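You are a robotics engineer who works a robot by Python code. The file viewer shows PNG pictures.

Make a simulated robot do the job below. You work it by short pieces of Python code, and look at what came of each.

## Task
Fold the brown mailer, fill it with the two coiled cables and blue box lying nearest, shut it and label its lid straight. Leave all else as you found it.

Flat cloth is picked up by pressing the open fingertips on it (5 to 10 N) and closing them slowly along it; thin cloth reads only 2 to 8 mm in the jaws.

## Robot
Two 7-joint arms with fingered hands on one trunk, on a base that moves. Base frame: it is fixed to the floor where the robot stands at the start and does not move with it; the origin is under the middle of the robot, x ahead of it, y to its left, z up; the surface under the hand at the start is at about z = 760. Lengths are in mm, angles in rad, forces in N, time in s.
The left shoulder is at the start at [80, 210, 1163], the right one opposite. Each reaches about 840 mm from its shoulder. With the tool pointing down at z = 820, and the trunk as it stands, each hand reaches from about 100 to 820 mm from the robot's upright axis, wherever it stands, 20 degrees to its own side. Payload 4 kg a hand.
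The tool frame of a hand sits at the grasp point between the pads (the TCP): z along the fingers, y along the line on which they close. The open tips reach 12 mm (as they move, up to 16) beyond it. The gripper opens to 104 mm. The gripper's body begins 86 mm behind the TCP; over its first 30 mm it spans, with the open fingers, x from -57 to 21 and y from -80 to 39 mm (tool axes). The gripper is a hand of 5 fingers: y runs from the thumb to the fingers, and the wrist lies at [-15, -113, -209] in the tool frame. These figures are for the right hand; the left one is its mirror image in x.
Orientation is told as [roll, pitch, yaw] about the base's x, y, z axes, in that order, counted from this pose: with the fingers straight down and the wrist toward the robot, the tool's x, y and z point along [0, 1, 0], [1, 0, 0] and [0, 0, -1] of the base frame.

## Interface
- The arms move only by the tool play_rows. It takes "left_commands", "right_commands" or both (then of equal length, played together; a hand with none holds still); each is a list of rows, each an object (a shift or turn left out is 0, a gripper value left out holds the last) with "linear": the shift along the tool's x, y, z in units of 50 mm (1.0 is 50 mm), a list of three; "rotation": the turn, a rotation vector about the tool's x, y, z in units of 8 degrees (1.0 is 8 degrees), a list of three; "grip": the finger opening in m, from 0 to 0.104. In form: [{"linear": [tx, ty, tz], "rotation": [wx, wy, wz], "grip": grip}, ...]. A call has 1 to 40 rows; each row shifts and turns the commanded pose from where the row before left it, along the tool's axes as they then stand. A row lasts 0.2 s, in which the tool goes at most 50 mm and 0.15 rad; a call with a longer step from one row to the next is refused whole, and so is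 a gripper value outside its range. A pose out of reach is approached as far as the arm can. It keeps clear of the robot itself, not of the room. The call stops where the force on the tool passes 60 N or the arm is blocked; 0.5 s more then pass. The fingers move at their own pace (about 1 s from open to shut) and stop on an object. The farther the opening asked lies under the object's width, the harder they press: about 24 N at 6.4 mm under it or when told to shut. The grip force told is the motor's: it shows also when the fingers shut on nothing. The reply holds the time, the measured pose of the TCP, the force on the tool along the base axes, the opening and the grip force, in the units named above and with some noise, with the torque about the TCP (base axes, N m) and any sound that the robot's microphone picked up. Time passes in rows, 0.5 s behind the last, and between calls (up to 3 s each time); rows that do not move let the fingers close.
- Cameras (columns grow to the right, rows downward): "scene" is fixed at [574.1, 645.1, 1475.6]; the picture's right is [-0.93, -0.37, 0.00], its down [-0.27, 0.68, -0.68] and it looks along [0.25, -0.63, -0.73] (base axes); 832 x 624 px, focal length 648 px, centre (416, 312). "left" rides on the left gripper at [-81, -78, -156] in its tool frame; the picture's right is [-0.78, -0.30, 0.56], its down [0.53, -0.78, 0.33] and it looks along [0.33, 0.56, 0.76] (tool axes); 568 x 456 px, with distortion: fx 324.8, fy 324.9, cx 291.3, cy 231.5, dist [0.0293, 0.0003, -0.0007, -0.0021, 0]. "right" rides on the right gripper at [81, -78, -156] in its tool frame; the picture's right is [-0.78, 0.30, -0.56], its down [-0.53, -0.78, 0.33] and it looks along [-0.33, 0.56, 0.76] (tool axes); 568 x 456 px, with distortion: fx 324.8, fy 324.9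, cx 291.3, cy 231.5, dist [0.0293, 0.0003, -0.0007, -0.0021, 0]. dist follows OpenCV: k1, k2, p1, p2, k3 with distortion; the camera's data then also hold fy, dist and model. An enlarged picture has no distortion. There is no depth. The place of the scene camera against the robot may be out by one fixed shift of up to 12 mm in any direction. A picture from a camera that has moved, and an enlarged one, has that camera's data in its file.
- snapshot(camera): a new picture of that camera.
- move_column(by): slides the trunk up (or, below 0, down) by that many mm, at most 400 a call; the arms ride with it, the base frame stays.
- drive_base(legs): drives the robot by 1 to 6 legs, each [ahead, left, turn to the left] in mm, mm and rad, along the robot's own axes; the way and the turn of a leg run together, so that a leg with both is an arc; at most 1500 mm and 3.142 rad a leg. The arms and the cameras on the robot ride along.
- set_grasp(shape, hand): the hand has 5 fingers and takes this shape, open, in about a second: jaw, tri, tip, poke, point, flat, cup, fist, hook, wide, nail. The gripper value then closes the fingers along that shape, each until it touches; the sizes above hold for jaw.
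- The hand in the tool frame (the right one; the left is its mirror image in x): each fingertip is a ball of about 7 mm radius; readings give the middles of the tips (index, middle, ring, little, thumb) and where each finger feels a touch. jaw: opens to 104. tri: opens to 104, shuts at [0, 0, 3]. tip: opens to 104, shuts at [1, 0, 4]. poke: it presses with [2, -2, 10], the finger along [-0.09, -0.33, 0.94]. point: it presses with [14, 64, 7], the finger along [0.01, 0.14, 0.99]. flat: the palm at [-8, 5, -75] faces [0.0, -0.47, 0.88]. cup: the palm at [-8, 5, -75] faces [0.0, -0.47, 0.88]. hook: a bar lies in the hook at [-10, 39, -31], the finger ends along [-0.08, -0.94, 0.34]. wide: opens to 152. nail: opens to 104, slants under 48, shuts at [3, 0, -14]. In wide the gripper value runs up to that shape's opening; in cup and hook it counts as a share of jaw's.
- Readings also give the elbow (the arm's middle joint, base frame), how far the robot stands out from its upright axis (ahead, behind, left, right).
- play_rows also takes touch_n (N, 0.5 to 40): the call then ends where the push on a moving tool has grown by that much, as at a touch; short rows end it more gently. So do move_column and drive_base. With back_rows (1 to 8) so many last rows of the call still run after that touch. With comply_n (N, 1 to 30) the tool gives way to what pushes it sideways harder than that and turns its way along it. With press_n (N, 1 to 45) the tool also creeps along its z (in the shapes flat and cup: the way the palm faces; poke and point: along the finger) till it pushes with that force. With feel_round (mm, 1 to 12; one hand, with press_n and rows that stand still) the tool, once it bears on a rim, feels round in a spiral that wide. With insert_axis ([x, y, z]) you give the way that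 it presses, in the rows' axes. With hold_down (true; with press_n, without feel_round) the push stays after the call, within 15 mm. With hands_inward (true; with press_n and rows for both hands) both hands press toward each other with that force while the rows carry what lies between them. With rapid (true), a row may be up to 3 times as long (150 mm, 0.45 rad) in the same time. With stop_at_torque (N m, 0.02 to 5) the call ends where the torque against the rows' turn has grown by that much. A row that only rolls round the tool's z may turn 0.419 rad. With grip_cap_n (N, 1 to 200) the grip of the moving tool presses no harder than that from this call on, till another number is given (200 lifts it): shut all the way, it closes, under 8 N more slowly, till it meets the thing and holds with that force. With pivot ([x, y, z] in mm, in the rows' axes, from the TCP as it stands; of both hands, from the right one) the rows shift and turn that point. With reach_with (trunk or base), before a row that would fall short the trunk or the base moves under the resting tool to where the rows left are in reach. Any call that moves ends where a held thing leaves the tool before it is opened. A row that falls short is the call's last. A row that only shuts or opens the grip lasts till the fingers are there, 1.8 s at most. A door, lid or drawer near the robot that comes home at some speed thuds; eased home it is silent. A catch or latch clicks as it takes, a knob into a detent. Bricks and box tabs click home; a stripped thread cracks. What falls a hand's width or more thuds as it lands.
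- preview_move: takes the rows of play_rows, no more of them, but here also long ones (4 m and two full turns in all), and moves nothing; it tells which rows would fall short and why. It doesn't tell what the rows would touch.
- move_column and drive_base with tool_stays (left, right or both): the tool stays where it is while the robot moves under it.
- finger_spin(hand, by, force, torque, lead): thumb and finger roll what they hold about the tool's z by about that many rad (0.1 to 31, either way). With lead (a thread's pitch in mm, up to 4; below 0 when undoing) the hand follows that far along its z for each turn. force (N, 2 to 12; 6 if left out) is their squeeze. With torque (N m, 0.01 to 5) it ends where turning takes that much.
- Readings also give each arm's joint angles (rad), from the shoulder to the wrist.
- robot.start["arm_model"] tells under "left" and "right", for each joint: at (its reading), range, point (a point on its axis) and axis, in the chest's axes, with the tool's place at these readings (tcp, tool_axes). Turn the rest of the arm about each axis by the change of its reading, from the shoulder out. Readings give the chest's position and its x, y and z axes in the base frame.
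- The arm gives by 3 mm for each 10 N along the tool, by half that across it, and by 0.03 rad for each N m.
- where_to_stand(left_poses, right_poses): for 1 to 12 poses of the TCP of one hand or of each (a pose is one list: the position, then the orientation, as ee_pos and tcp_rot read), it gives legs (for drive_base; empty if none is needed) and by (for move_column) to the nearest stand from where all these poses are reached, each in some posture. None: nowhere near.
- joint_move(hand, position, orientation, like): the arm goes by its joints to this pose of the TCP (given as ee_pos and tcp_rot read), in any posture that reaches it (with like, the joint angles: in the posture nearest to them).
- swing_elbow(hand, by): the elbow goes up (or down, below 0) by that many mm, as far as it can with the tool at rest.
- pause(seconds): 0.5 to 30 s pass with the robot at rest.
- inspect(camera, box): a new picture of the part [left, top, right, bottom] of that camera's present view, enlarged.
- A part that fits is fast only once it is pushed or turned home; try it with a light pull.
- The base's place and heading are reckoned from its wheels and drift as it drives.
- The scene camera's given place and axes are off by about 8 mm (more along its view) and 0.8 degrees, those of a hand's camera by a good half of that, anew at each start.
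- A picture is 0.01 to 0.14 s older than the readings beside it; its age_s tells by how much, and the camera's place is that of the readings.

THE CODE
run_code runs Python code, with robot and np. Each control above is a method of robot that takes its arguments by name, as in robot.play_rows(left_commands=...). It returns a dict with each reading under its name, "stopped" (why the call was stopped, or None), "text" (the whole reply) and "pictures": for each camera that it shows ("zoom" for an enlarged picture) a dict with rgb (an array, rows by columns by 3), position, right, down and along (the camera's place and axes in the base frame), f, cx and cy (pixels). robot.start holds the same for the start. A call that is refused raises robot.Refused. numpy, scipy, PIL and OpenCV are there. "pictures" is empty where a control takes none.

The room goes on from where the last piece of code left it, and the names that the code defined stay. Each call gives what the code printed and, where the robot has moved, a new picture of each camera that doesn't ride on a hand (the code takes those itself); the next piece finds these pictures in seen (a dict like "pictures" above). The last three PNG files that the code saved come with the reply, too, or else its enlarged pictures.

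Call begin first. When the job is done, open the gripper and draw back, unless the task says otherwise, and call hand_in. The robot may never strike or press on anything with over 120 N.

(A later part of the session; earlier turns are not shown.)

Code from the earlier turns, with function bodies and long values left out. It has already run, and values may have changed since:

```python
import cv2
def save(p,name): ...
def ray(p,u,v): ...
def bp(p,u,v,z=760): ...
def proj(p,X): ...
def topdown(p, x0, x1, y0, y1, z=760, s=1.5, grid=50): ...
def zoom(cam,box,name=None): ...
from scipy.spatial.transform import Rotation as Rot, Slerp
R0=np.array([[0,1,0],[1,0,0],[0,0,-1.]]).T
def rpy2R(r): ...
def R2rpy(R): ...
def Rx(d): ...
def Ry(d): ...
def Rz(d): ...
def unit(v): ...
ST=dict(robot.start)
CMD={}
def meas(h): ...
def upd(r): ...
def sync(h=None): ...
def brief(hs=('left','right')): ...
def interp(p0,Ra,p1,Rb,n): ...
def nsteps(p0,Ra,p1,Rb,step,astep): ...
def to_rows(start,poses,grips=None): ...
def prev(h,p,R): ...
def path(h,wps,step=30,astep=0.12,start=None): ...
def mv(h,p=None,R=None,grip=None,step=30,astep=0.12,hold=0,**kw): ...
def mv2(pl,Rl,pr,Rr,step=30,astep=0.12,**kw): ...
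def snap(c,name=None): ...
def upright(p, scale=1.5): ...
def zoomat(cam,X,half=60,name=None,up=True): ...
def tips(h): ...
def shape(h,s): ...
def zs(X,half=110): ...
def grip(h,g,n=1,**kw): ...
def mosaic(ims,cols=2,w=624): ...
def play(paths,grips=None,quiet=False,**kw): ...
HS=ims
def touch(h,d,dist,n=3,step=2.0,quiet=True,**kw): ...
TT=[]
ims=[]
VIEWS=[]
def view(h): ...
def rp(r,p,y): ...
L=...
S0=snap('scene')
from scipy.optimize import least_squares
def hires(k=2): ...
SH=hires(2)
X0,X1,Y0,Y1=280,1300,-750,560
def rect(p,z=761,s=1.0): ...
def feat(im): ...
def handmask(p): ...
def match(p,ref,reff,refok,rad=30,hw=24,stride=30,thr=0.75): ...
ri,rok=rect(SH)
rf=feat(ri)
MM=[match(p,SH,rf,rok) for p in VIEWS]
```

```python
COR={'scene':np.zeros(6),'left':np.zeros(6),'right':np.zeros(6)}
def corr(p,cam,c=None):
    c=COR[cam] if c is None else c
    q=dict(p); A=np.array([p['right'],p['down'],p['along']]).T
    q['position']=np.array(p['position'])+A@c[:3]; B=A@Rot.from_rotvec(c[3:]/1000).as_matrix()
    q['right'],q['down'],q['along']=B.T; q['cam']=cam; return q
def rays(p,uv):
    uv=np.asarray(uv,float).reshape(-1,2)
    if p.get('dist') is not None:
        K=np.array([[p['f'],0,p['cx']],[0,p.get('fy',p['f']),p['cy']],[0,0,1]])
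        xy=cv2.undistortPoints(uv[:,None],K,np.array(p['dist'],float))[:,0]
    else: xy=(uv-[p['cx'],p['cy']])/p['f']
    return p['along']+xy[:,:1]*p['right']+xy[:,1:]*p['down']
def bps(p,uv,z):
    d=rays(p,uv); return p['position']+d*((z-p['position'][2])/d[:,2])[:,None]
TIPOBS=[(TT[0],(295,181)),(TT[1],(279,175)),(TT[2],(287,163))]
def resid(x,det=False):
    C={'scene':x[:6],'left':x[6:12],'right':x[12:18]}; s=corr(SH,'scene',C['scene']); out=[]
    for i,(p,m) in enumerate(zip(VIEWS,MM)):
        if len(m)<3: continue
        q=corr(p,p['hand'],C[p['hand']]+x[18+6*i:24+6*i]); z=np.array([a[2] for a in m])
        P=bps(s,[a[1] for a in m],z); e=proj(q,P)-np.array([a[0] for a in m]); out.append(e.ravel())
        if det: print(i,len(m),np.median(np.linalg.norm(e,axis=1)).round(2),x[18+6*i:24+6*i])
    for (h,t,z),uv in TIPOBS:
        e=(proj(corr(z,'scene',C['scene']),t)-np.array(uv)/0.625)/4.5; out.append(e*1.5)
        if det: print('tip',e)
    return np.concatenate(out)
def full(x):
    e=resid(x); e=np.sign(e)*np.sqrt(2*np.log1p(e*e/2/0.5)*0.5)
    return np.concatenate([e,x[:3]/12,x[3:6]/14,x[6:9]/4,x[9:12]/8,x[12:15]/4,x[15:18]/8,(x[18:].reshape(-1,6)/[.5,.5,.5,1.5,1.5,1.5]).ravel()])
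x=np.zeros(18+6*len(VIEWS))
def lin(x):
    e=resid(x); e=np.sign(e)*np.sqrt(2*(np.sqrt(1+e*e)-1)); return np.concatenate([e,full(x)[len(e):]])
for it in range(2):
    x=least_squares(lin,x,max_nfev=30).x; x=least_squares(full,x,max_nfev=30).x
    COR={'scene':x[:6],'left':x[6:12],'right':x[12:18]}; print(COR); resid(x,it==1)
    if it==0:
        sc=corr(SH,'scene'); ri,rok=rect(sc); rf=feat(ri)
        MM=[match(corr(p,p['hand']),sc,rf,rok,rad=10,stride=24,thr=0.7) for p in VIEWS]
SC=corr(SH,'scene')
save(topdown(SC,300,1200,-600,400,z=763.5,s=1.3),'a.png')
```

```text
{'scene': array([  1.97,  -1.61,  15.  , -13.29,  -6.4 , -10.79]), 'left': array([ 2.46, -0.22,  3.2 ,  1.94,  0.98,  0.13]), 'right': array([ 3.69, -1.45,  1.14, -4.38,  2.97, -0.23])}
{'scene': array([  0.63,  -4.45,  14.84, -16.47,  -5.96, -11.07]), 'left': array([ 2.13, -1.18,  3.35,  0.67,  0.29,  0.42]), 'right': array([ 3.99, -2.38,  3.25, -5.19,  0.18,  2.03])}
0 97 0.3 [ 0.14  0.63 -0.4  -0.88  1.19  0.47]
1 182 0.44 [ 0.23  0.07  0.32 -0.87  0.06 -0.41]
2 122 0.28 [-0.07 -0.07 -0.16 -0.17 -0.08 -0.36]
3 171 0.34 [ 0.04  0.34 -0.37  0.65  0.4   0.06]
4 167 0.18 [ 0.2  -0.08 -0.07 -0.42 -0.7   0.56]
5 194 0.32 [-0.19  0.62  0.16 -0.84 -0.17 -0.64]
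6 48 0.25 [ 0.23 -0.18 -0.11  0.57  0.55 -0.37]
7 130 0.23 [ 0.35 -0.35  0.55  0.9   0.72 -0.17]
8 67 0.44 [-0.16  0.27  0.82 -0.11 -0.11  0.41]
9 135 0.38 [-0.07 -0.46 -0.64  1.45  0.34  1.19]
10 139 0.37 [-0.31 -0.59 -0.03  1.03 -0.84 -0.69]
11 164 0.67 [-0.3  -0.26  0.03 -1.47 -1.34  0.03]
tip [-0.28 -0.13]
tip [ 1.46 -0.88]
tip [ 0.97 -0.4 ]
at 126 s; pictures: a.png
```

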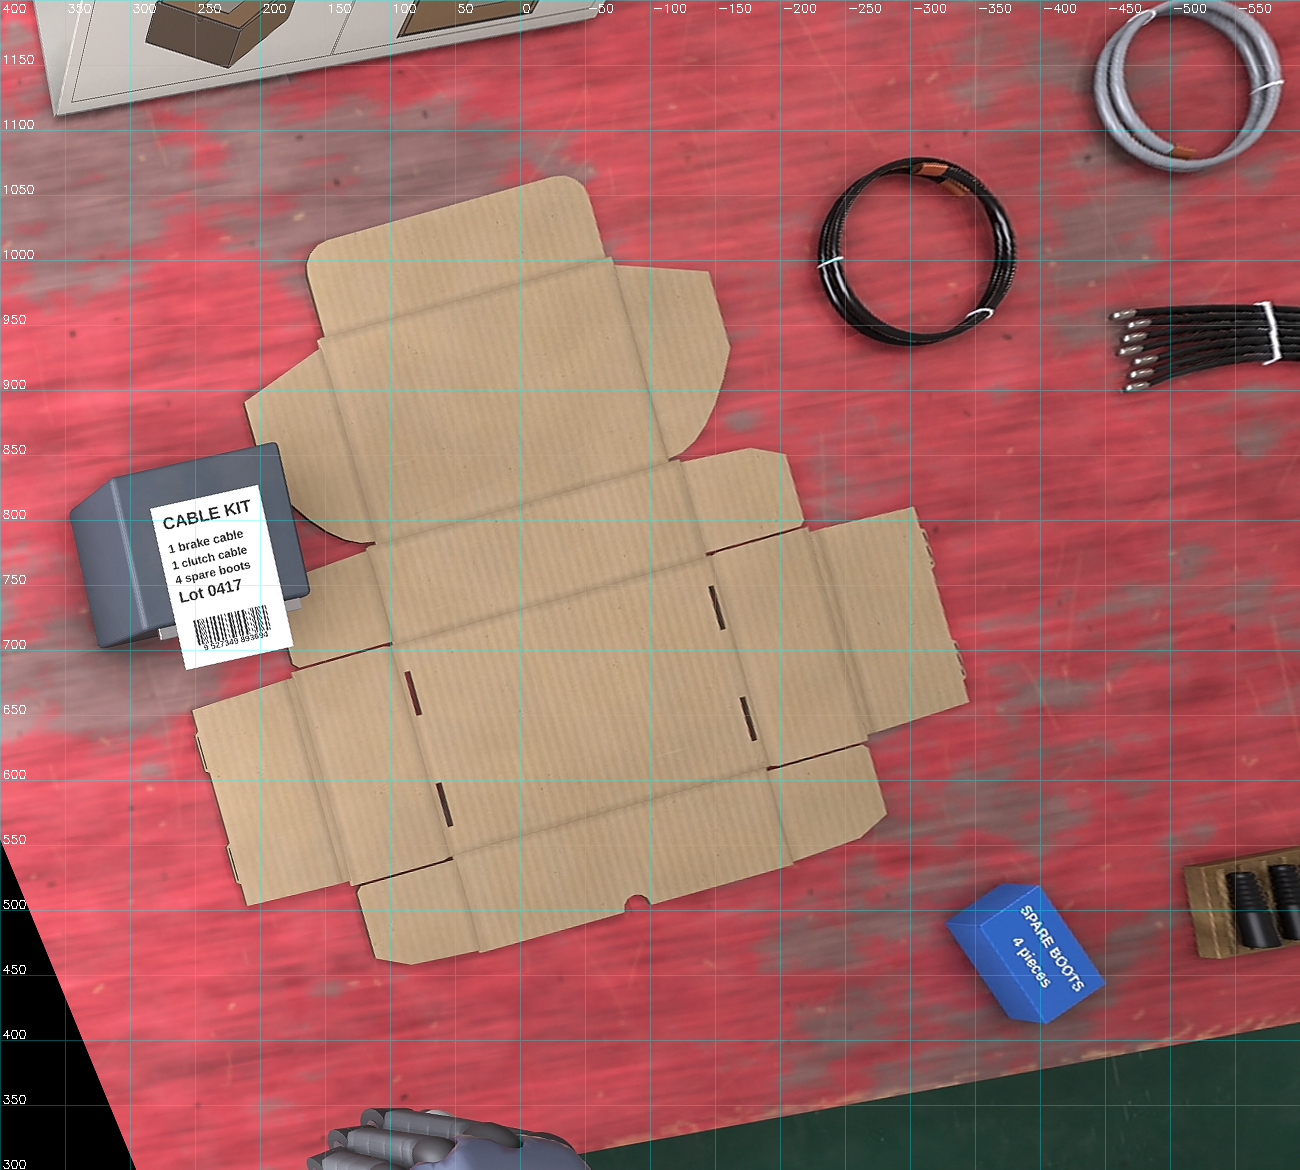

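```python
BOX=dict(o=np.array([656.9,-46.8,760.]),yaw=15.83)
def B(u,v,w=0): return BOX['o']+Rz(BOX['yaw'])@np.array([u,v,w],float)
def toB(P): return (np.asarray(P,float)-BOX['o'])@Rz(BOX['yaw'])
def boxview(p,u0=-190,u1=430,v0=-320,v1=320,w=3.5,s=2,grid=20):
    H=int((u1-u0)*s);W=int((v1-v0)*s)
    U,V=np.meshgrid(u1-(np.arange(H)+.5)/s,v1-(np.arange(W)+.5)/s,indexing='ij')
    P=np.stack([U,V,np.full_like(U,w)],-1)@Rz(BOX['yaw']).T+BOX['o']
    uv=np.clip(proj(p,P),-1e4,1e4).astype(np.float32); uv[((P-p['position'])@p['along'])<10]=-1e4
    im=np.ascontiguousarray(cv2.remap(p['rgb'],uv[...,0],uv[...,1],cv2.INTER_CUBIC))
    if grid:
        ov=im.copy()
        for x in range(int(np.ceil(u0/grid))*grid,int(u1)+1,grid):
            v=int((u1-x)*s); cv2.line(ov,(0,v),(W,v),(0,255,255) if x%100 else (0,0,255),1)
        for y in range(int(np.ceil(v0/grid))*grid,int(v1)+1,grid):
            u=int((v1-y)*s); cv2.line(ov,(u,0),(u,H),(0,255,255) if y%100 else (0,0,255),1)
        im=cv2.addWeighted(im,0.78,ov,0.22,0)
        for x in range(int(np.ceil(u0/grid))*grid,int(u1)+1,grid): cv2.putText(im,str(x),(2,int((u1-x)*s)+4),0,0.4,(255,255,255),1)
        for y in range(int(np.ceil(v0/grid))*grid,int(v1)+1,grid): cv2.putText(im,str(y),(int((v1-y)*s)-12,12),0,0.35,(255,255,255),1)
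    return im
save(boxview(SC),'a.png')
a=boxview(SC,grid=0).astype(float); 
b=boxview(corr(VIEWS[10],'left'),grid=0).astype(float); c=boxview(corr(VIEWS[11],'right'),grid=0).astype(float)
def gch(i): return np.clip((i[...,1]+5)/(i[...,0]+5)*400-120,0,255)
save(np.stack([gch(a),gch(b),gch(c)],-1).astype(np.uint8),'b.png')
```

```text
at 126 s; pictures: a.png, b.png
```

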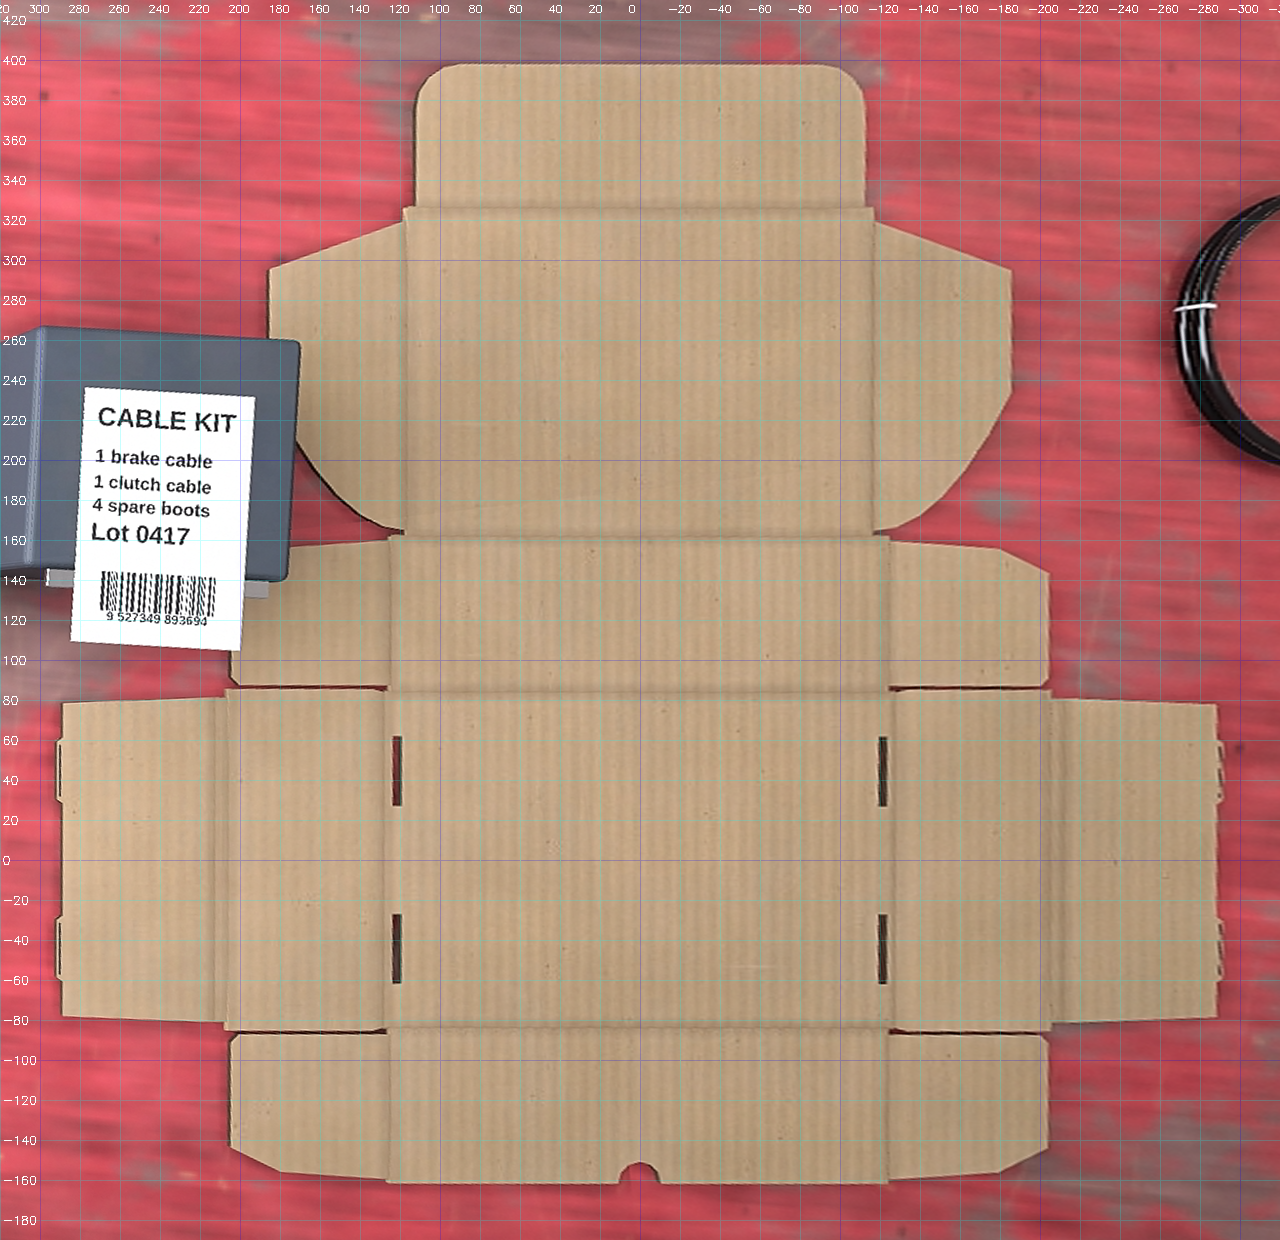

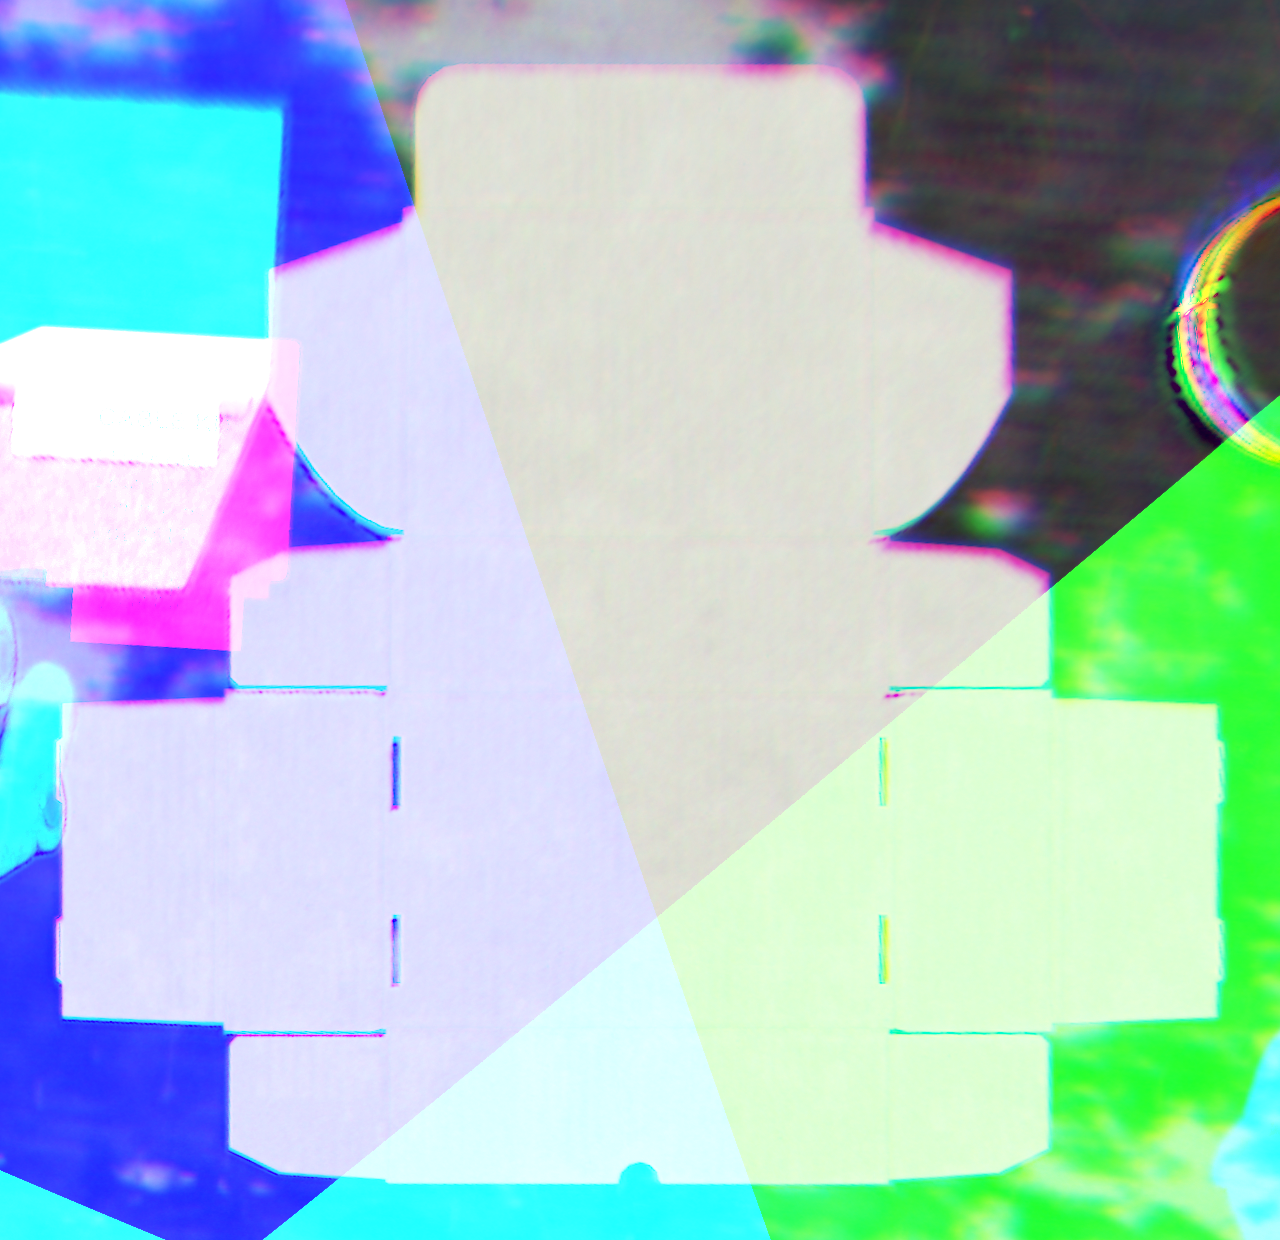

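```python
pT,RT=np.array([639.3,-19.2,1002.4]),rp(45,-0.2,-0.2)
def hb(i,uv,xt):
    p=corr(HS[i],'scene'); d=rays(p,np.array(uv)/0.625)[0]; o=(p['position']-pT)@RT; d=d@RT
    return (o+d*(xt-o[0])/d[0]).round(0)
names=['jaw104','jaw0','nail104','nail40','nail0','poke','point','flat','hook104','hook0','tip104','tip0']
pts={0:dict(iM=(233,120),iP=(194,178),iD=(171,210),iT=(157,236),tB=(325,115),tM=(328,187),tI=(330,238),tT=(328,273),mP=(170,171),palm_top=(320,75),flangeT=(365,35),flangeB=(415,118),palm_bot=(270,138)),
1:dict(iP=(232,188),iD=(233,227),iT=(234,258),tM=(300,187),tI=(272,229),tT=(250,258)),
3:dict(iP=(181,169),iD=(187,206),iT=(209,220),tM=(328,187),tI=(325,234),tT=(289,238),mP=(208,197),mD=(250,205)),
5:dict(iP=(229,190),iD=(231,228),iT=(234,254),tM=(330,187),tI=(279,212),tT=(256,190),mP=(206,196)),
6:dict(iP=(193,175),iD=(169,206),iT=(150,227),tM=(287,158),tI=(233,183),tT=(203,193),mD=(257,204))}
for i,d in pts.items(): print(names[i],{k:hb(i,v,(14 if k[0] in 'it' and k[1] in 'PDI' else 5 if k[0] in 'it' else -3 if k[0]=='m' else 0)).tolist() for k,v in d.items()})
AM=robot.start['arm_model']
def fk(h,q,full=False):
    m=AM[h]; T=np.eye(4); pts=[];axs=[]
    for i in range(7):
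        a=unit(m['axis'][i]); c=np.array(m['point'][i]); pts.append(T[:3,:3]@c+T[:3,3]); axs.append(T[:3,:3]@a)
        Q=Rot.from_rotvec(a*(q[i]-m['at'][i])).as_matrix(); E=np.eye(4); E[:3,:3]=Q; E[:3,3]=c-Q@c; T=T@E
    C=np.array(ST['chest axes']).T; c0=np.array(ST['chest position'])
    p=C@(T[:3,:3]@np.array(m['tcp'])+T[:3,3])+c0; R=C@T[:3,:3]@np.array(m['tool_axes']).T
    if full: return p,R,np.array(pts)@C.T+c0,np.array(axs)@C.T
    return p,R
for h in ['left','right']:
    p,R,pt,ax=fk(h,ST[h+'_joint angles'],True); print(p-meas(h)[0],R2rpy(R),pt[3],ST[h+'_elbow'],ST[h+'_joint angles'],(pt[5]-p)@R,ax[6]@R)
```

```text
jaw104 {'iM': [5.0, 30.0, -82.0], 'iP': [14.0, 43.0, -37.0], 'iD': [14.0, 51.0, -12.0], 'iT': [5.0, 57.0, 5.0], 'tB': [5.0, -27.0, -97.0], 'tM': [5.0, -43.0, -52.0], 'tI': [14.0, -54.0, -18.0], 'tT': [5.0, -60.0, 2.0], 'mP': [-3.0, 62.0, -41.0], 'palm_top': [0.0, -16.0, -124.0], 'flangeT': [0.0, -37.0, -154.0], 'flangeB': [0.0, -83.0, -109.0], 'palm_bot': [0.0, 3.0, -77.0]}
jaw0 {'iP': [14.0, 16.0, -36.0], 'iD': [14.0, 8.0, -11.0], 'iT': [5.0, 2.0, 7.0], 'tM': [5.0, -26.0, -48.0], 'tI': [14.0, -17.0, -16.0], 'tT': [5.0, -8.0, 5.0]}
nail40 {'iP': [14.0, 53.0, -40.0], 'iD': [14.0, 42.0, -17.0], 'iT': [5.0, 26.0, -13.0], 'tM': [5.0, -43.0, -52.0], 'tI': [14.0, -50.0, -20.0], 'tT': [5.0, -29.0, -14.0], 'mP': [-3.0, 32.0, -30.0], 'mD': [-3.0, 3.0, -31.0]}
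poke {'iP': [14.0, 18.0, -34.0], 'iD': [14.0, 9.0, -10.0], 'iT': [5.0, 3.0, 5.0], 'tM': [5.0, -44.0, -52.0], 'tI': [14.0, -18.0, -27.0], 'tT': [5.0, 1.0, -40.0], 'mP': [-3.0, 33.0, -30.0]}
point {'iP': [14.0, 44.0, -38.0], 'iD': [14.0, 54.0, -15.0], 'iT': [5.0, 63.0, 0.0], 'tM': [5.0, -12.0, -65.0], 'tI': [14.0, 17.0, -39.0], 'tT': [5.0, 35.0, -30.0], 'mD': [-3.0, -1.0, -33.0]}
[-3.38  1.06 -0.16] [ 0. -0. -0.] [ 164.24  460.58 1018.68] [164.3, 461.1, 1015.4] [1.194, 1.112, -0.728, 2.046, 1.073, -1.904, 0.349] [  15.05 -113.39 -209.26] [-0.  -0.6 -0.8]
[-2.12  1.56  1.9 ] [ 0.   -0.01 -0.  ] [ 349.6   -99.54 1242.54] [349.1, -98.5, 1243.5] [-0.318, 1.852, 1.264, 1.901, -1.276, -1.773, -1.527] [ -14.98 -113.48 -209.26] [-0.   0.6  0.8]
at 126 s; pictures: none, as the robot has not moved
```

```python
def height(p,uv_bot,uv_top):
    b=bps(p,[uv_bot],760)[0]; d=rays(p,uv_top)[0]; o=p['position']; t=((b-o)[:2]@d[:2])/(d[:2]@d[:2]); return b,(o+t*d)[2]-760
print(height(SC,(528+832,431),(531+832,414)),height(SC,(624+832,417),(629+832,399)))
def tri(obs):
    A=np.zeros((3,3));b=np.zeros(3)
    for p,uv in obs:
        d=unit(rays(p,uv)[0]); M=np.eye(3)-np.outer(d,d); A+=M; b+=M@p['position']
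    X=np.linalg.solve(A,b); return X,[np.round(np.linalg.norm(proj(p,X)-uv),1) for p,uv in obs]
def snapc(c,name=None): return corr(snap(c,name),c)
def zoomc(c,box,name=None): return corr(zoom(c,box,name),c)
zb=zoomc('scene',[650,165,750,240],'a.png')
zd=zoomc('scene',[300,360,500,510],'b.png')
save(cv2.resize(VIEWS[6]['rgb'],None,fx=2,fy=2,interpolation=cv2.INTER_CUBIC),'c.png')
```

```text
(array([ 487.73, -333.44,  760.  ]), np.float64(17.284165807530485)) (array([ 413.72, -384.43,  760.  ]), np.float64(18.43048746102704))
at 126 s; pictures: a.png, b.png, c.png
```

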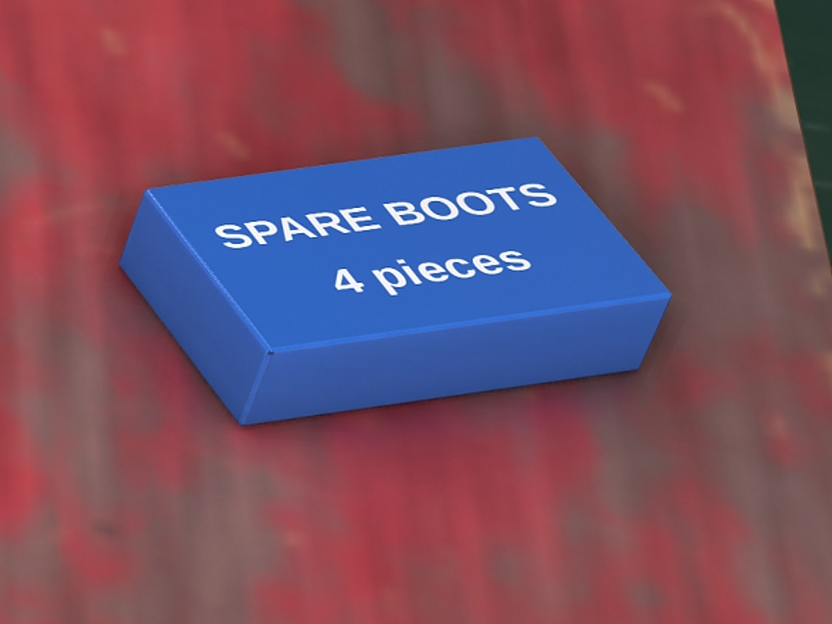

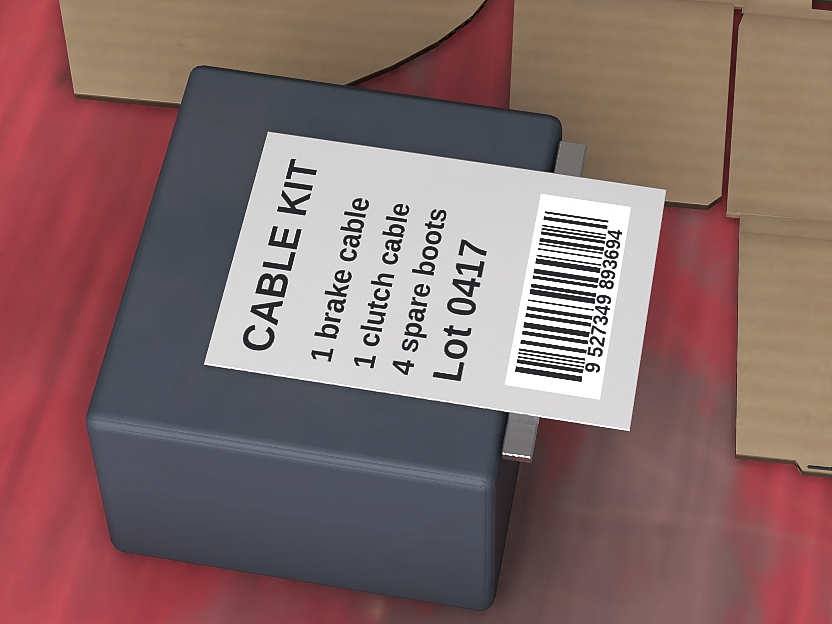

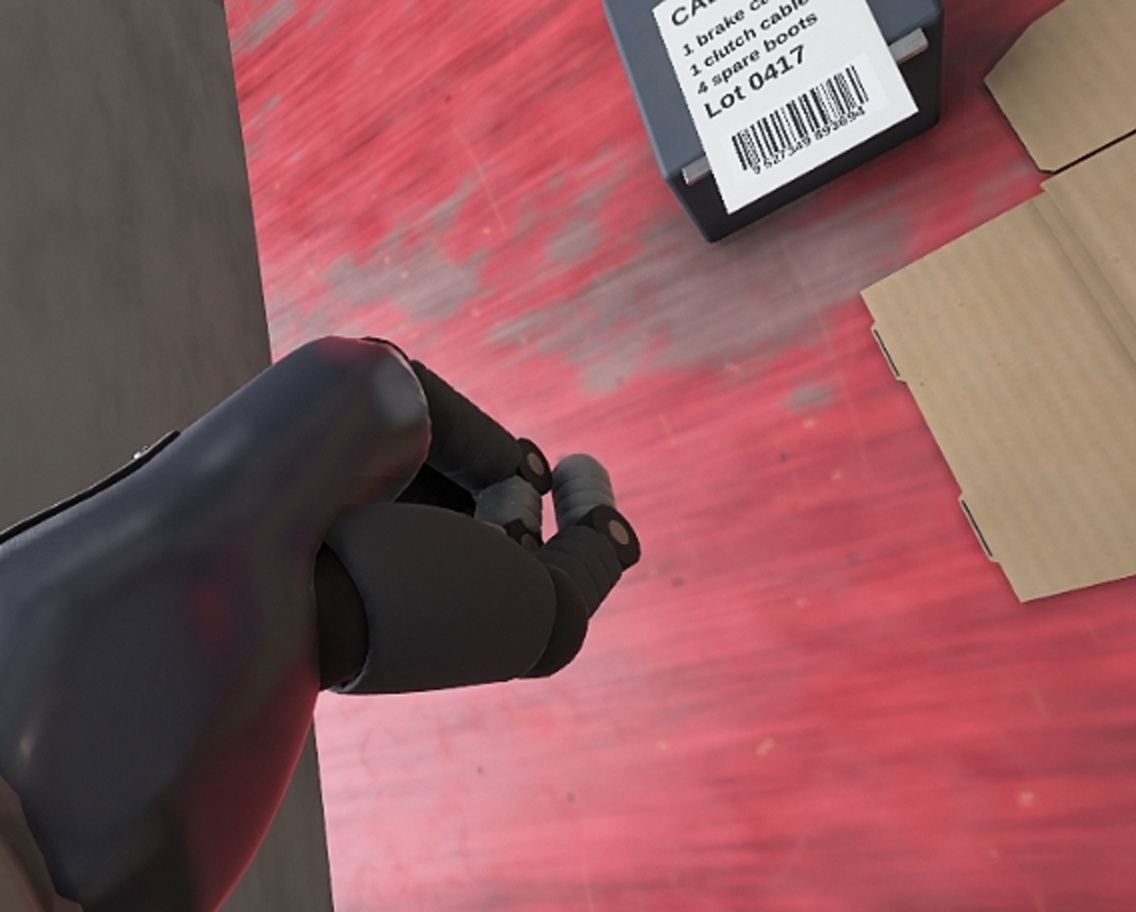

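```python
print(height(zb,(243,425),(271,351)),height(zb,(638,370),(671,293)))
bb=bps(zb,[(148,189),(539,137),(671,293),(271,351)],780); print(bb,bb.mean(0),np.linalg.norm(bb-np.roll(bb,1,0),axis=1))
v6=corr(VIEWS[6],'left')
print(tri([(zd,(631,431)),(v6,(727/2-.25,213/2-.25))]),tri([(zd,(666,190)),(v6,(918/2-.25,111/2-.25))]))
print(height(zd,(490,611),(492,480)),bps(zd,[(115,552)],760))
# ---------- IK
def ik(h,p,R,q0,elbow=None,it=60):
    rg=np.array(AM[h]['range']); 
    def f(q):
        a,Q,pt,ax=fk(h,q,True); e=[a-p,Rot.from_matrix(Q@R.T).as_rotvec()*300,(q-q0)*0.5]
        if elbow is not None: e.append((pt[3]-elbow)*0.02)
        return np.concatenate(e)
    q0=np.clip(np.array(q0,float),rg[:,0]+.04,rg[:,1]-.04)
    s=least_squares(f,q0,bounds=(rg[:,0]+.03,rg[:,1]-.03),max_nfev=it); return s.x,np.linalg.norm(f(s.x)[:6])
QN=np.array([0.7,0.9,-0.7,1.8,0.7,-1.4,0.3])
def jm(h,p,R,like=None,elbow=None):
    p=np.array(p,float)
    if like is None:
        sg=1 if h=='left' else -1
        like,e=ik(h,p,R,QN,elbow=np.array([180,sg*450,1020]) if elbow is None else np.array(elbow)); print('ik',like,round(e,1),fk(h,like,True)[2][3])
    r=upd(robot.joint_move(hand=h,position=[float(a) for a in p],orientation=[float(a) for a in R2rpy(R)],like=[float(a) for a in like]))
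    CMD[h]=(p,R)
    if r['stopped']: print('STOPPED',r['stopped']); sync(h)
    brief([h]); print('  elbow',ST[h+'_elbow'],ST[h+'_joint angles']); return r
jm('right',[450,-380,1000],R0)
```

```text
(array([ 488.77, -331.34,  760.  ]), np.float64(19.079222065397403)) (array([ 415.59, -380.81,  760.  ]), np.float64(19.78213419019619))
[[ 519.37 -374.89  780.  ]
 [ 445.83 -424.7   780.  ]
 [ 416.01 -380.55  780.  ]
 [ 489.06 -330.07  780.  ]] [ 467.57 -377.55  780.  ] [54.1  88.82 53.27 88.8 ]
(array([672.81, 296.03, 836.88]), [np.float64(0.3), np.float64(0.1)]) (array([689.63, 221.63, 835.56]), [np.float64(1.3), np.float64(0.6)])
(array([701.39, 322.15, 760.  ]), np.float64(75.64161364729819)) [[805.9  346.21 760.  ]]
ik [ 1.27  0.99 -0.82  1.89  0.95 -1.73  0.11] 0.0 [ 138.84 -443.92  988.11]
R p [ 450.  -380.6 1000.2] rpy [-0.1  0.  -0.1] F [-0.1, 0.2, 0.4] g 95.7 0.0 fist err [ 0.  -0.6  0.2]
  elbow [94.9, -487.4, 1048.1] [1.443, 1.203, -1.089, 1.894, 1.155, -1.496, 0.248]
at 131 s; pictures: scene
```

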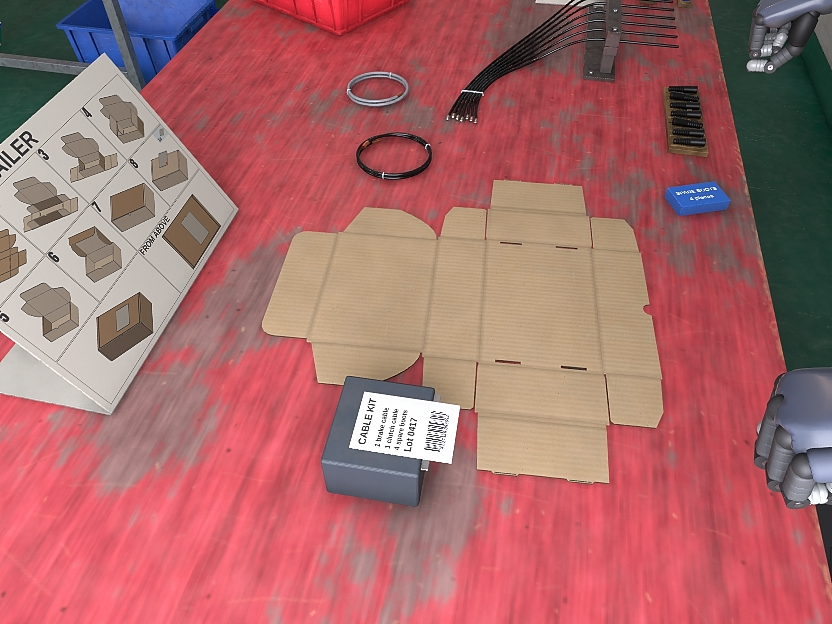

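```python
shape('right','tri'); print(ST['right_fingertips'])
Rg=Rz(-55.6)@R0; c=np.array([467.6,-377.6,0])
mv('right',c+[0,0,860],Rg,grip=82); print(ST['right_fingertips'],ST['right_elbow'])
mv('right',c+[0,0,795],hold=2)
p=snapc('right'); im=p['rgb'].copy()
for q in bb: cv2.circle(im,tuple(int(round(a)) for a in proj(p,q)),2,(0,255,0),-1)
save(cv2.resize(im,None,fx=1.5,fy=1.5),'a.png')
```

```text
[[8.9, 56.9, 3.8], [-7.9, 55.6, 3.9], [-24.9, -7.5, -56.8], [-37.1, -8.9, -62.6], [1.9, -56.0, 2.8]]
R p [ 467.6 -376.5  859. ] rpy [  0.    0.1 -55.9] F [-0.2, 0.1, -0.3] g 83.1 0.1 tri err [ 0.   1.1 -1. ]
[[9.1, 47.5, 4.1], [-8.6, 47.9, 4.1], [-24.8, -7.6, -54.7], [-36.2, -8.7, -61.2], [0.0, -49.3, 3.3]] [140.7, -436.2, 977.2]
R p [ 466.9 -377.6  794.1] rpy [ -0.1   0.1 -55.8] F [0.2, 0.6, -0.6] g 83.1 0.1 tri err [-0.7  0.  -0.9]
at 136 s; pictures: scene, a.png
```

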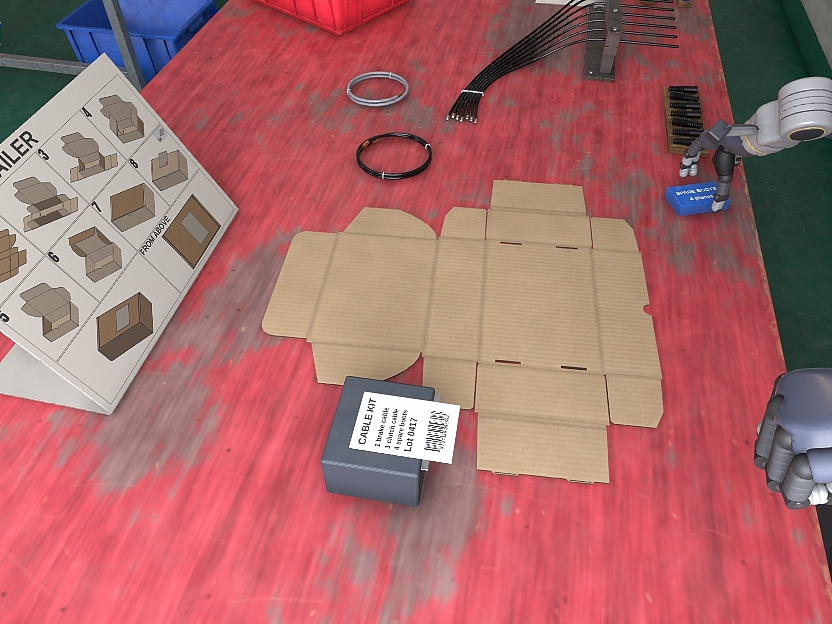

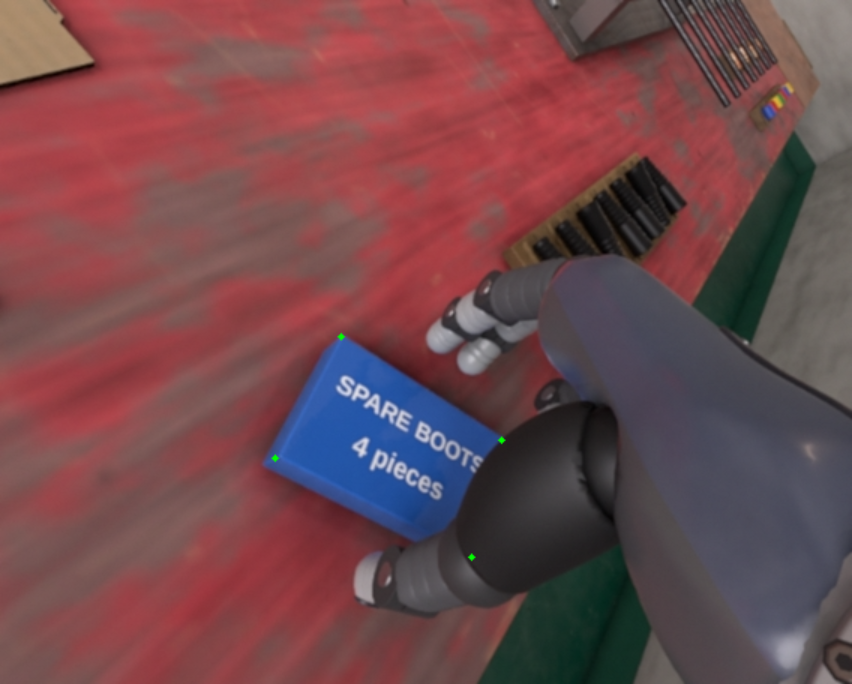

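```python
mv('right',c+[0,0,775.5],step=8,touch_n=5)
grip('right',40,grip_cap_n=10); 
mv('right',c+[0,0,830],step=12); print(ST['text'].split('right_touch')[-1][:120])
if 48<ST['right_grip_width']<58:
    Rg2=Rz(-30)@R0
    mv('right',[690,-500,830],Rg2,step=25)
    mv('right',[690,-500,783],step=15,hold=1)
    touch('right',[0,0,-1],12,n=2.5,step=1.5,quiet=False)
    grip('right',80); mv('right',[690,-500,880])
```

```text
R p [ 466.9 -377.1  774.5] rpy [  0.1   0.  -55.6] F [0.0, -0.3, 0.1] g 83.1 0.0 tri err [-0.7  0.5 -1. ]
  extra: {'right_touch': [[8.6, 25.6, 3.8], [-8.4, 24.1, 4.1], None, None, [-0.7, -29.9, 3.5]]}
R p [ 466.9 -377.2  774.7] rpy [  0.1   0.  -55.6] F [-0.2, 0.8, -0.2] g 48.5 9.9 tri err [-0.7  0.4 -0.8]
  extra: {'right_touch': [[8.6, 25.2, 3.6], [-9.1, 25.0, 4.5], None, None, [1.1, -30.1, 3.2]]}
R p [ 466.  -377.5  830.4] rpy [  0.    0.  -55.7] F [0.4, -0.5, -0.4] g 48.4 9.9 tri err [-1.6  0.1  0.4]
: [[8.6, 25.2, 3.6], [-9.1, 25.0, 4.5], -, -, [1.1, -30.1, 3.2]]
right_joint angles: [1.251, 0.852, -1.496, 1.794, 0.234
  extra: {'right_touch': [[8.5, 24.5, 3.5], [-9.2, 24.4, 3.7], None, None, [0.8, -29.8, 2.6]]}
R p [ 690.8 -499.4  829.8] rpy [ -0.3   0.2 -29.8] F [-0.1, -0.5, -0.2] g 48.4 10.1 tri err [ 0.8  0.6 -0.2]
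  extra: {'right_touch': [[8.8, 26.0, 3.5], [-9.2, 24.8, 3.7], None, None, [1.5, -30.6, 3.5]]}
R p [ 689.9 -500.3  783.3] rpy [ -0.2   0.1 -29.9] F [0.3, -0.2, 0.1] g 48.4 10.0 tri err [-0.1 -0.3  0.3]
  extra: {'right_touch': [[9.5, 24.9, 3.7], [-9.5, 24.6, 4.2], None, None, [0.3, -29.6, 3.1]], 'stopped in row 8 (right hand)': "the force on the tool changed by as much as was asked; the commanded pose now lies on the row's line, as far along as the tool got"}
  STOPPED: stopped in row 8 (right hand): the force on the tool changed by as much as was asked; the commanded pose now lies on the row's line, as far along as the tool got
R p [ 689.8 -500.2  773.8] rpy [ -0.2   0.1 -29.9] F [-0.4, -0.3, 0.7] g 48.5 10.2 tri err [0. 0. 0.]
R p [ 689.8 -500.2  773.4] rpy [ -0.2   0.1 -29.9] F [0.0, 0.1, 0.1] g 78.8 0.0 tri err [ 0.   0.  -0.4]
R p [ 691.1 -500.4  880.1] rpy [ -0.2  -0.1 -29.9] F [-1.1, 0.2, -0.5] g 78.4 0.1 tri err [ 1.1 -0.4  0.1]
at 149 s; pictures: scene
```

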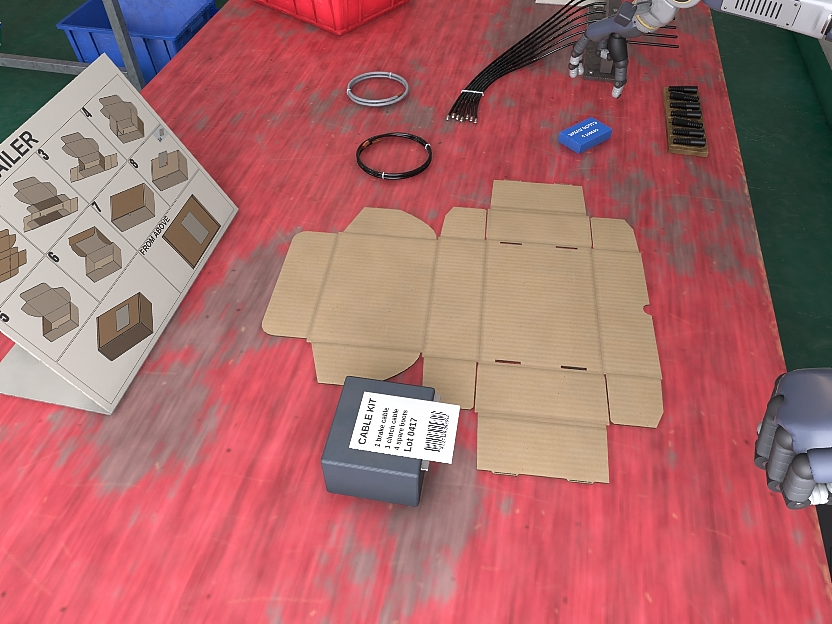

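```python
# ---- box model (hinge tree on the inner face level)
TH=3.2
def mir(P): return [(u,-v) for u,v in P]
PAN={'floor':(None,None,None,[(-83.5,-127.5),(83.5,-127.5),(83.5,127.5),(-83.5,127.5)]),
 'F':('floor',(-83.5,0),(-1,0),[(-83.5,-124.5),(-83.5,124.5),(-161.5,124.5),(-161.5,10),(-154,7),(-151,0),(-154,-7),(-161.5,-10),(-161.5,-124.5)]),
 'K':('floor',(83.5,0),(1,0),[(83.5,-124.5),(162,-124.5),(162,124.5),(83.5,124.5)]),
 'lid':('K',(162,0),(1,0),[(162,-117),(326,-117),(326,117),(162,117)]),
 'T':('lid',(326,0),(1,0),[(326,-112),(376,-112),(391,-106),(398,-90),(398,90),(391,106),(376,112),(326,112)])}
for s,n in [(1,'l'),(-1,'r')]:
    f=(lambda P:P) if s>0 else mir
    PAN['EF'+n]=('F',(0,s*124.5),(0,s),f([(-87,124.5),(-87,200),(-91,204),(-143,204),(-155,180),(-159,124.5)]))
    PAN['EK'+n]=('K',(0,s*124.5),(0,s),f([(87,124.5),(87,200),(91,204),(143,204),(155,180),(159,124.5)]))
    PAN['D'+n]=('lid',(0,s*117),(0,s),f([(165,117),(167,127),(175,143),(195,162),(234,186),(295,186),(319,117)]))
    PAN['S'+n]=('floor',(0,s*127.5),(0,s),f([(-85,127.5),(85,127.5),(85,206),(-85,206)]))
    PAN['P'+n]=('S'+n,(0,s*206),(0,s),f([(-81,206),(81,206),(81,212.5),(-81,212.5)]))
    PAN['I'+n]=('P'+n,(0,s*212.5),(0,s),f([(-81,212.5),(81,212.5),(78,289),(60,289),(58,292),(31,292),(29,289),(-29,289),(-31,292),(-58,292),(-60,289),(-78,289)]))
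ANG={k:0. for k in PAN}
def panT(k,ang=None,box=None):
    ang=ang or ANG; box=box or BOX; par,c,d,_=PAN[k]
    if par is None:
        T=np.eye(4); T[:3,:3]=Rz(box['yaw']); T[:3,3]=box['o']; return T
    ax=np.cross([d[0],d[1],0],[0,0,1]); Q=Rot.from_rotvec(ax*np.radians(ang[k])).as_matrix(); c=np.array([c[0],c[1],TH/2])
    E=np.eye(4); E[:3,:3]=Q; E[:3,3]=c-Q@c; return panT(par,ang,box)@E
def PP(k,u,v,w=TH,ang=None,box=None):
    T=panT(k,ang,box); return T[:3,:3]@np.array([u,v,w],float)+T[:3,3]
def polys(ang=None,box=None,w=TH):
    out={}
    for k in PAN:
        T=panT(k,ang,box); P=np.array([(u,v,w) for u,v in PAN[k][3]]); out[k]=P@T[:3,:3].T+T[:3,3]
    for s in (1,-1):
        for t in (1,-1):
            T=panT('floor',ang,box); P=np.array([(t*27,s*119,TH),(t*62,s*119,TH),(t*62,s*123.5,TH),(t*27,s*123.5,TH)]); out[f'slot{s}{t}']=P@T[:3,:3].T+T[:3,3]
    return out
def overlay(p,ang=None,box=None,scale=1.0,col=(0,255,0),only=None,w=TH):
    im=cv2.resize(p['rgb'],None,fx=scale,fy=scale,interpolation=cv2.INTER_CUBIC) if scale!=1 else p['rgb'].copy(); ov=im.copy()
    for k,P in polys(ang,box,w).items():
        if only and k not in only: continue
        Q=np.concatenate([np.linspace(P[i],P[(i+1)%len(P)],6) for i in range(len(P))]); D=Q-p['position']; ok=(D@p['along'])/np.linalg.norm(D,axis=1)>0.45
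        uv=(proj(p,Q)+.5)*scale-.5
        for i in range(len(Q)-1):
            if ok[i] and ok[i+1]: cv2.line(ov,tuple((uv[i]*8).astype(int).tolist()),tuple((uv[i+1]*8).astype(int).tolist()),col,1,cv2.LINE_AA,3)
    return cv2.addWeighted(im,0.4,ov,0.6,0)
def zsc(X,half=110,name=None):
    u,v=proj(corr(S0,'scene'),X); hh=half*0.75
    u=min(max(u,half),832-half); v=min(max(v,hh),624-hh)
    return zoomc('scene',[u-half,v-hh,u+half,v+hh],name)
def RB(yaw=0,pitch=0,roll=0): return Rz(BOX['yaw']+yaw)@Ry(pitch)@Rx(roll)@R0
def mirx(h,v): v=np.array(v,float); return v*[-1,1,1] if h=='left' else v
def tcp_for(h,P,R,off): return np.asarray(P,float)-R@mirx(h,off)
POKE=[2.5,2.5,3.7]
def _extra(r):
    return {k:v for k,v in r.items() if k not in robot.start and v is not None and 'joints allow' not in k and 'mean force' not in k and not k.startswith('stopped in')}
shape('right','poke'); shape('left','poke')
Rl,Rr=RB(-40),RB(25)
mv2(tcp_for('left',B(-10,100,90),Rl,POKE),Rl,tcp_for('right',B(-10,-100,110),Rr,POKE),Rr)
mv2(tcp_for('left',B(-10,100,18),Rl,POKE),Rl,tcp_for('right',B(-10,-100,18),Rr,POKE),Rr)
for h in ['left','right']:
    touch(h,[0,0,-1],15,n=2,step=1.5)
    mv(h,CMD[h][0]-[0,0,1.5],hold=3); print(ST[h+'_mean force'],ST[h+'_elbow'])
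```

```text
L p [618.7  49.4 855. ] rpy [  0.1  -0.2 -24.2] F [0.3, 0.2, -0.6] g 0.2 0.0 poke err [-0.  -0.6  1.3]
R p [ 676.  -149.4  875.7] rpy [-0.1  0.1 41. ] F [-1.1, 0.9, -0.3] g 0.2 0.0 poke err [ 1.7 -0.1  2. ]
L p [618.5  49.4 783.2] rpy [  0.1  -0.2 -24.4] F [-0.9, 0.8, -0.4] g 0.2 0.1 poke err [-0.2 -0.6  1.5]
R p [ 674.6 -149.4  783.2] rpy [ 0.1 -0.1 40.8] F [-0.4, -0.5, -0.5] g 0.2 0.0 poke err [ 0.3 -0.1  1.5]
  extra: {'stopped in row 9 (left hand)': "the force on the tool changed by as much as was asked; the commanded pose now lies on the row's line, as far along as the tool got"}
  STOPPED: stopped in row 9 (left hand): the force on the tool changed by as much as was asked; the commanded pose now lies on the row's line, as far along as the tool got
  extra: {'left_touch': [[-5.2, 2.9, 11.1], None, None, None, None]}
L p [619.2  49.9 773.8] rpy [  0.1  -0.3 -24.4] F [0.2, 1.6, 3.3] g 0.2 0.0 poke err [ 0.5 -0.3  1.2]
[0.48, 0.6, 3.0] [292.9, 309.6, 979.3]
  extra: {'stopped in row 8 (right hand)': "the force on the tool changed by as much as was asked; the commanded pose now lies on the row's line, as far along as the tool got"}
  STOPPED: stopped in row 8 (right hand): the force on the tool changed by as much as was asked; the commanded pose now lies on the row's line, as far along as the tool got
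  extra: {'left_touch': [[-5.3, 3.6, 10.4], None, None, None, None], 'right_touch': [[5.0, 3.5, 11.4], None, None, None, None]}
R p [ 674.9 -149.8  773.5] rpy [ 0.1 -0.1 40.7] F [0.2, 0.5, 3.0] g 0.2 0.0 poke err [0.4 0.2 1.3]
[0.76, -0.64, 2.64] [309.2, -321.1, 1005.2]
at 163 s; pictures: scene
```

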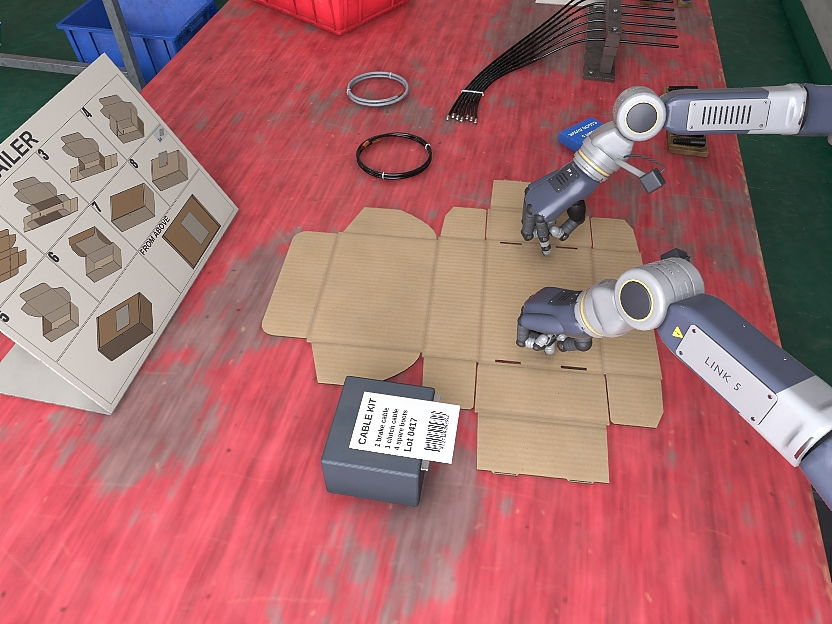

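```python
LAST={}
def play(paths,grips=None,quiet=False,**kw):
    n=max(len(v) for v in paths.values()); grips=dict(grips or {}); paths=dict(paths)
    for h in paths:
        paths[h]=list(paths[h])+[paths[h][-1]]*(n-len(paths[h]))
        if h in grips: grips[h]=list(grips[h])+[grips[h][-1]]*(n-len(grips[h]))
    for i in range(0,n,40):
        a={h+'_commands':to_rows(CMD[h],paths[h][i:i+40],grips[h][i:i+40] if h in grips else None) for h in paths}
        r=upd(robot.play_rows(**a,**kw)); LAST.clear(); LAST.update(r)
        for h in paths: CMD[h]=paths[h][min(i+40,n)-1]
        extra={k:v for k,v in _extra(r).items() if not k.endswith('_touch')}
        if extra: print('  extra:',{k:(v if not isinstance(v,str) else v[:400]) for k,v in extra.items()})
        if r['stopped'] or any(k in kw for k in ('press_n','comply_n')):
            if r['stopped']: print('  STOP:',r['stopped'][:90] if 'as much as was asked' in r['stopped'] else r['stopped'])
            for h in paths: sync(h)
            if r['stopped']: break
    if not quiet: brief(list(paths))
    return r
def brief(hs=('left','right')):
    for h in hs:
        t=LAST.get(h+'_touch'); ts=''.join('imrlt'[i] for i in range(5) if t[i] is not None) if t else '-'
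        F=LAST.get(h+'_mean force') or ST[h+'_force']
        print(h[0].upper(),'box',toB(ST[h+'_ee_pos']).round(1),'Fbox',(np.array(F)@Rz(BOX['yaw'])).round(1),'g',ST[h+'_grip_width'],ST[h+'_grip_force'],'err',(np.array(ST[h+'_ee_pos'])-CMD[h][0]).round(1),'touch',ts,'elb z',ST[h+'_elbow'][2])
def drag(hs,o1,yaw1,step=8,**kw):
    o0,y0=BOX['o'].copy(),BOX['yaw']; o1=np.array([o1[0],o1[1],760.])
    n=int(np.ceil(max(np.linalg.norm(o1-o0)/step,abs(yaw1-y0)*2.5/step,1))); P={}
    for h in hs:
        p,R=CMD[h]; P[h]=[(o0+(o1-o0)*i/n+Rz((yaw1-y0)*i/n)@(p-o0),Rz((yaw1-y0)*i/n)@R) for i in range(1,n+1)]
    BOX['o']=o1; BOX['yaw']=yaw1
    return play(P,**kw)
drag(['left','right'],[550,-50],6)
mv2(CMD['left'][0]+[0,0,20],None,CMD['right'][0]+[0,0,20],None,step=10,quiet=True)
mv2([470,280,950],None,[500,-350,950],None)
SN=corr(hires(2),'scene')
save(boxview(SN,s=1.6),'a.png')
```

```text
L box [ -9.8 104.2  13.4] Fbox [ 0.9 -0.7  0.1] g 0.2 0.1 err [0.5 0.5 0.8] touch i elb z 944.6
R box [ -10.1 -102.2   13.4] Fbox [1.9 0.4 3.4] g 0.2 0.0 err [0.9 2.  1.2] touch i elb z 943.2
L box [-44.2 336.7 190.5] Fbox [ 0.6  0.6 -0.2] g 0.2 0.1 err [0.9 0.2 0.5] touch - elb z 1007.0
R box [ -80.3 -292.6  191.4] Fbox [0.2 0.7 0.1] g 0.2 0.0 err [0.7 0.6 1.4] touch - elb z 1011.1
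at 170 s; pictures: scene, a.png
```

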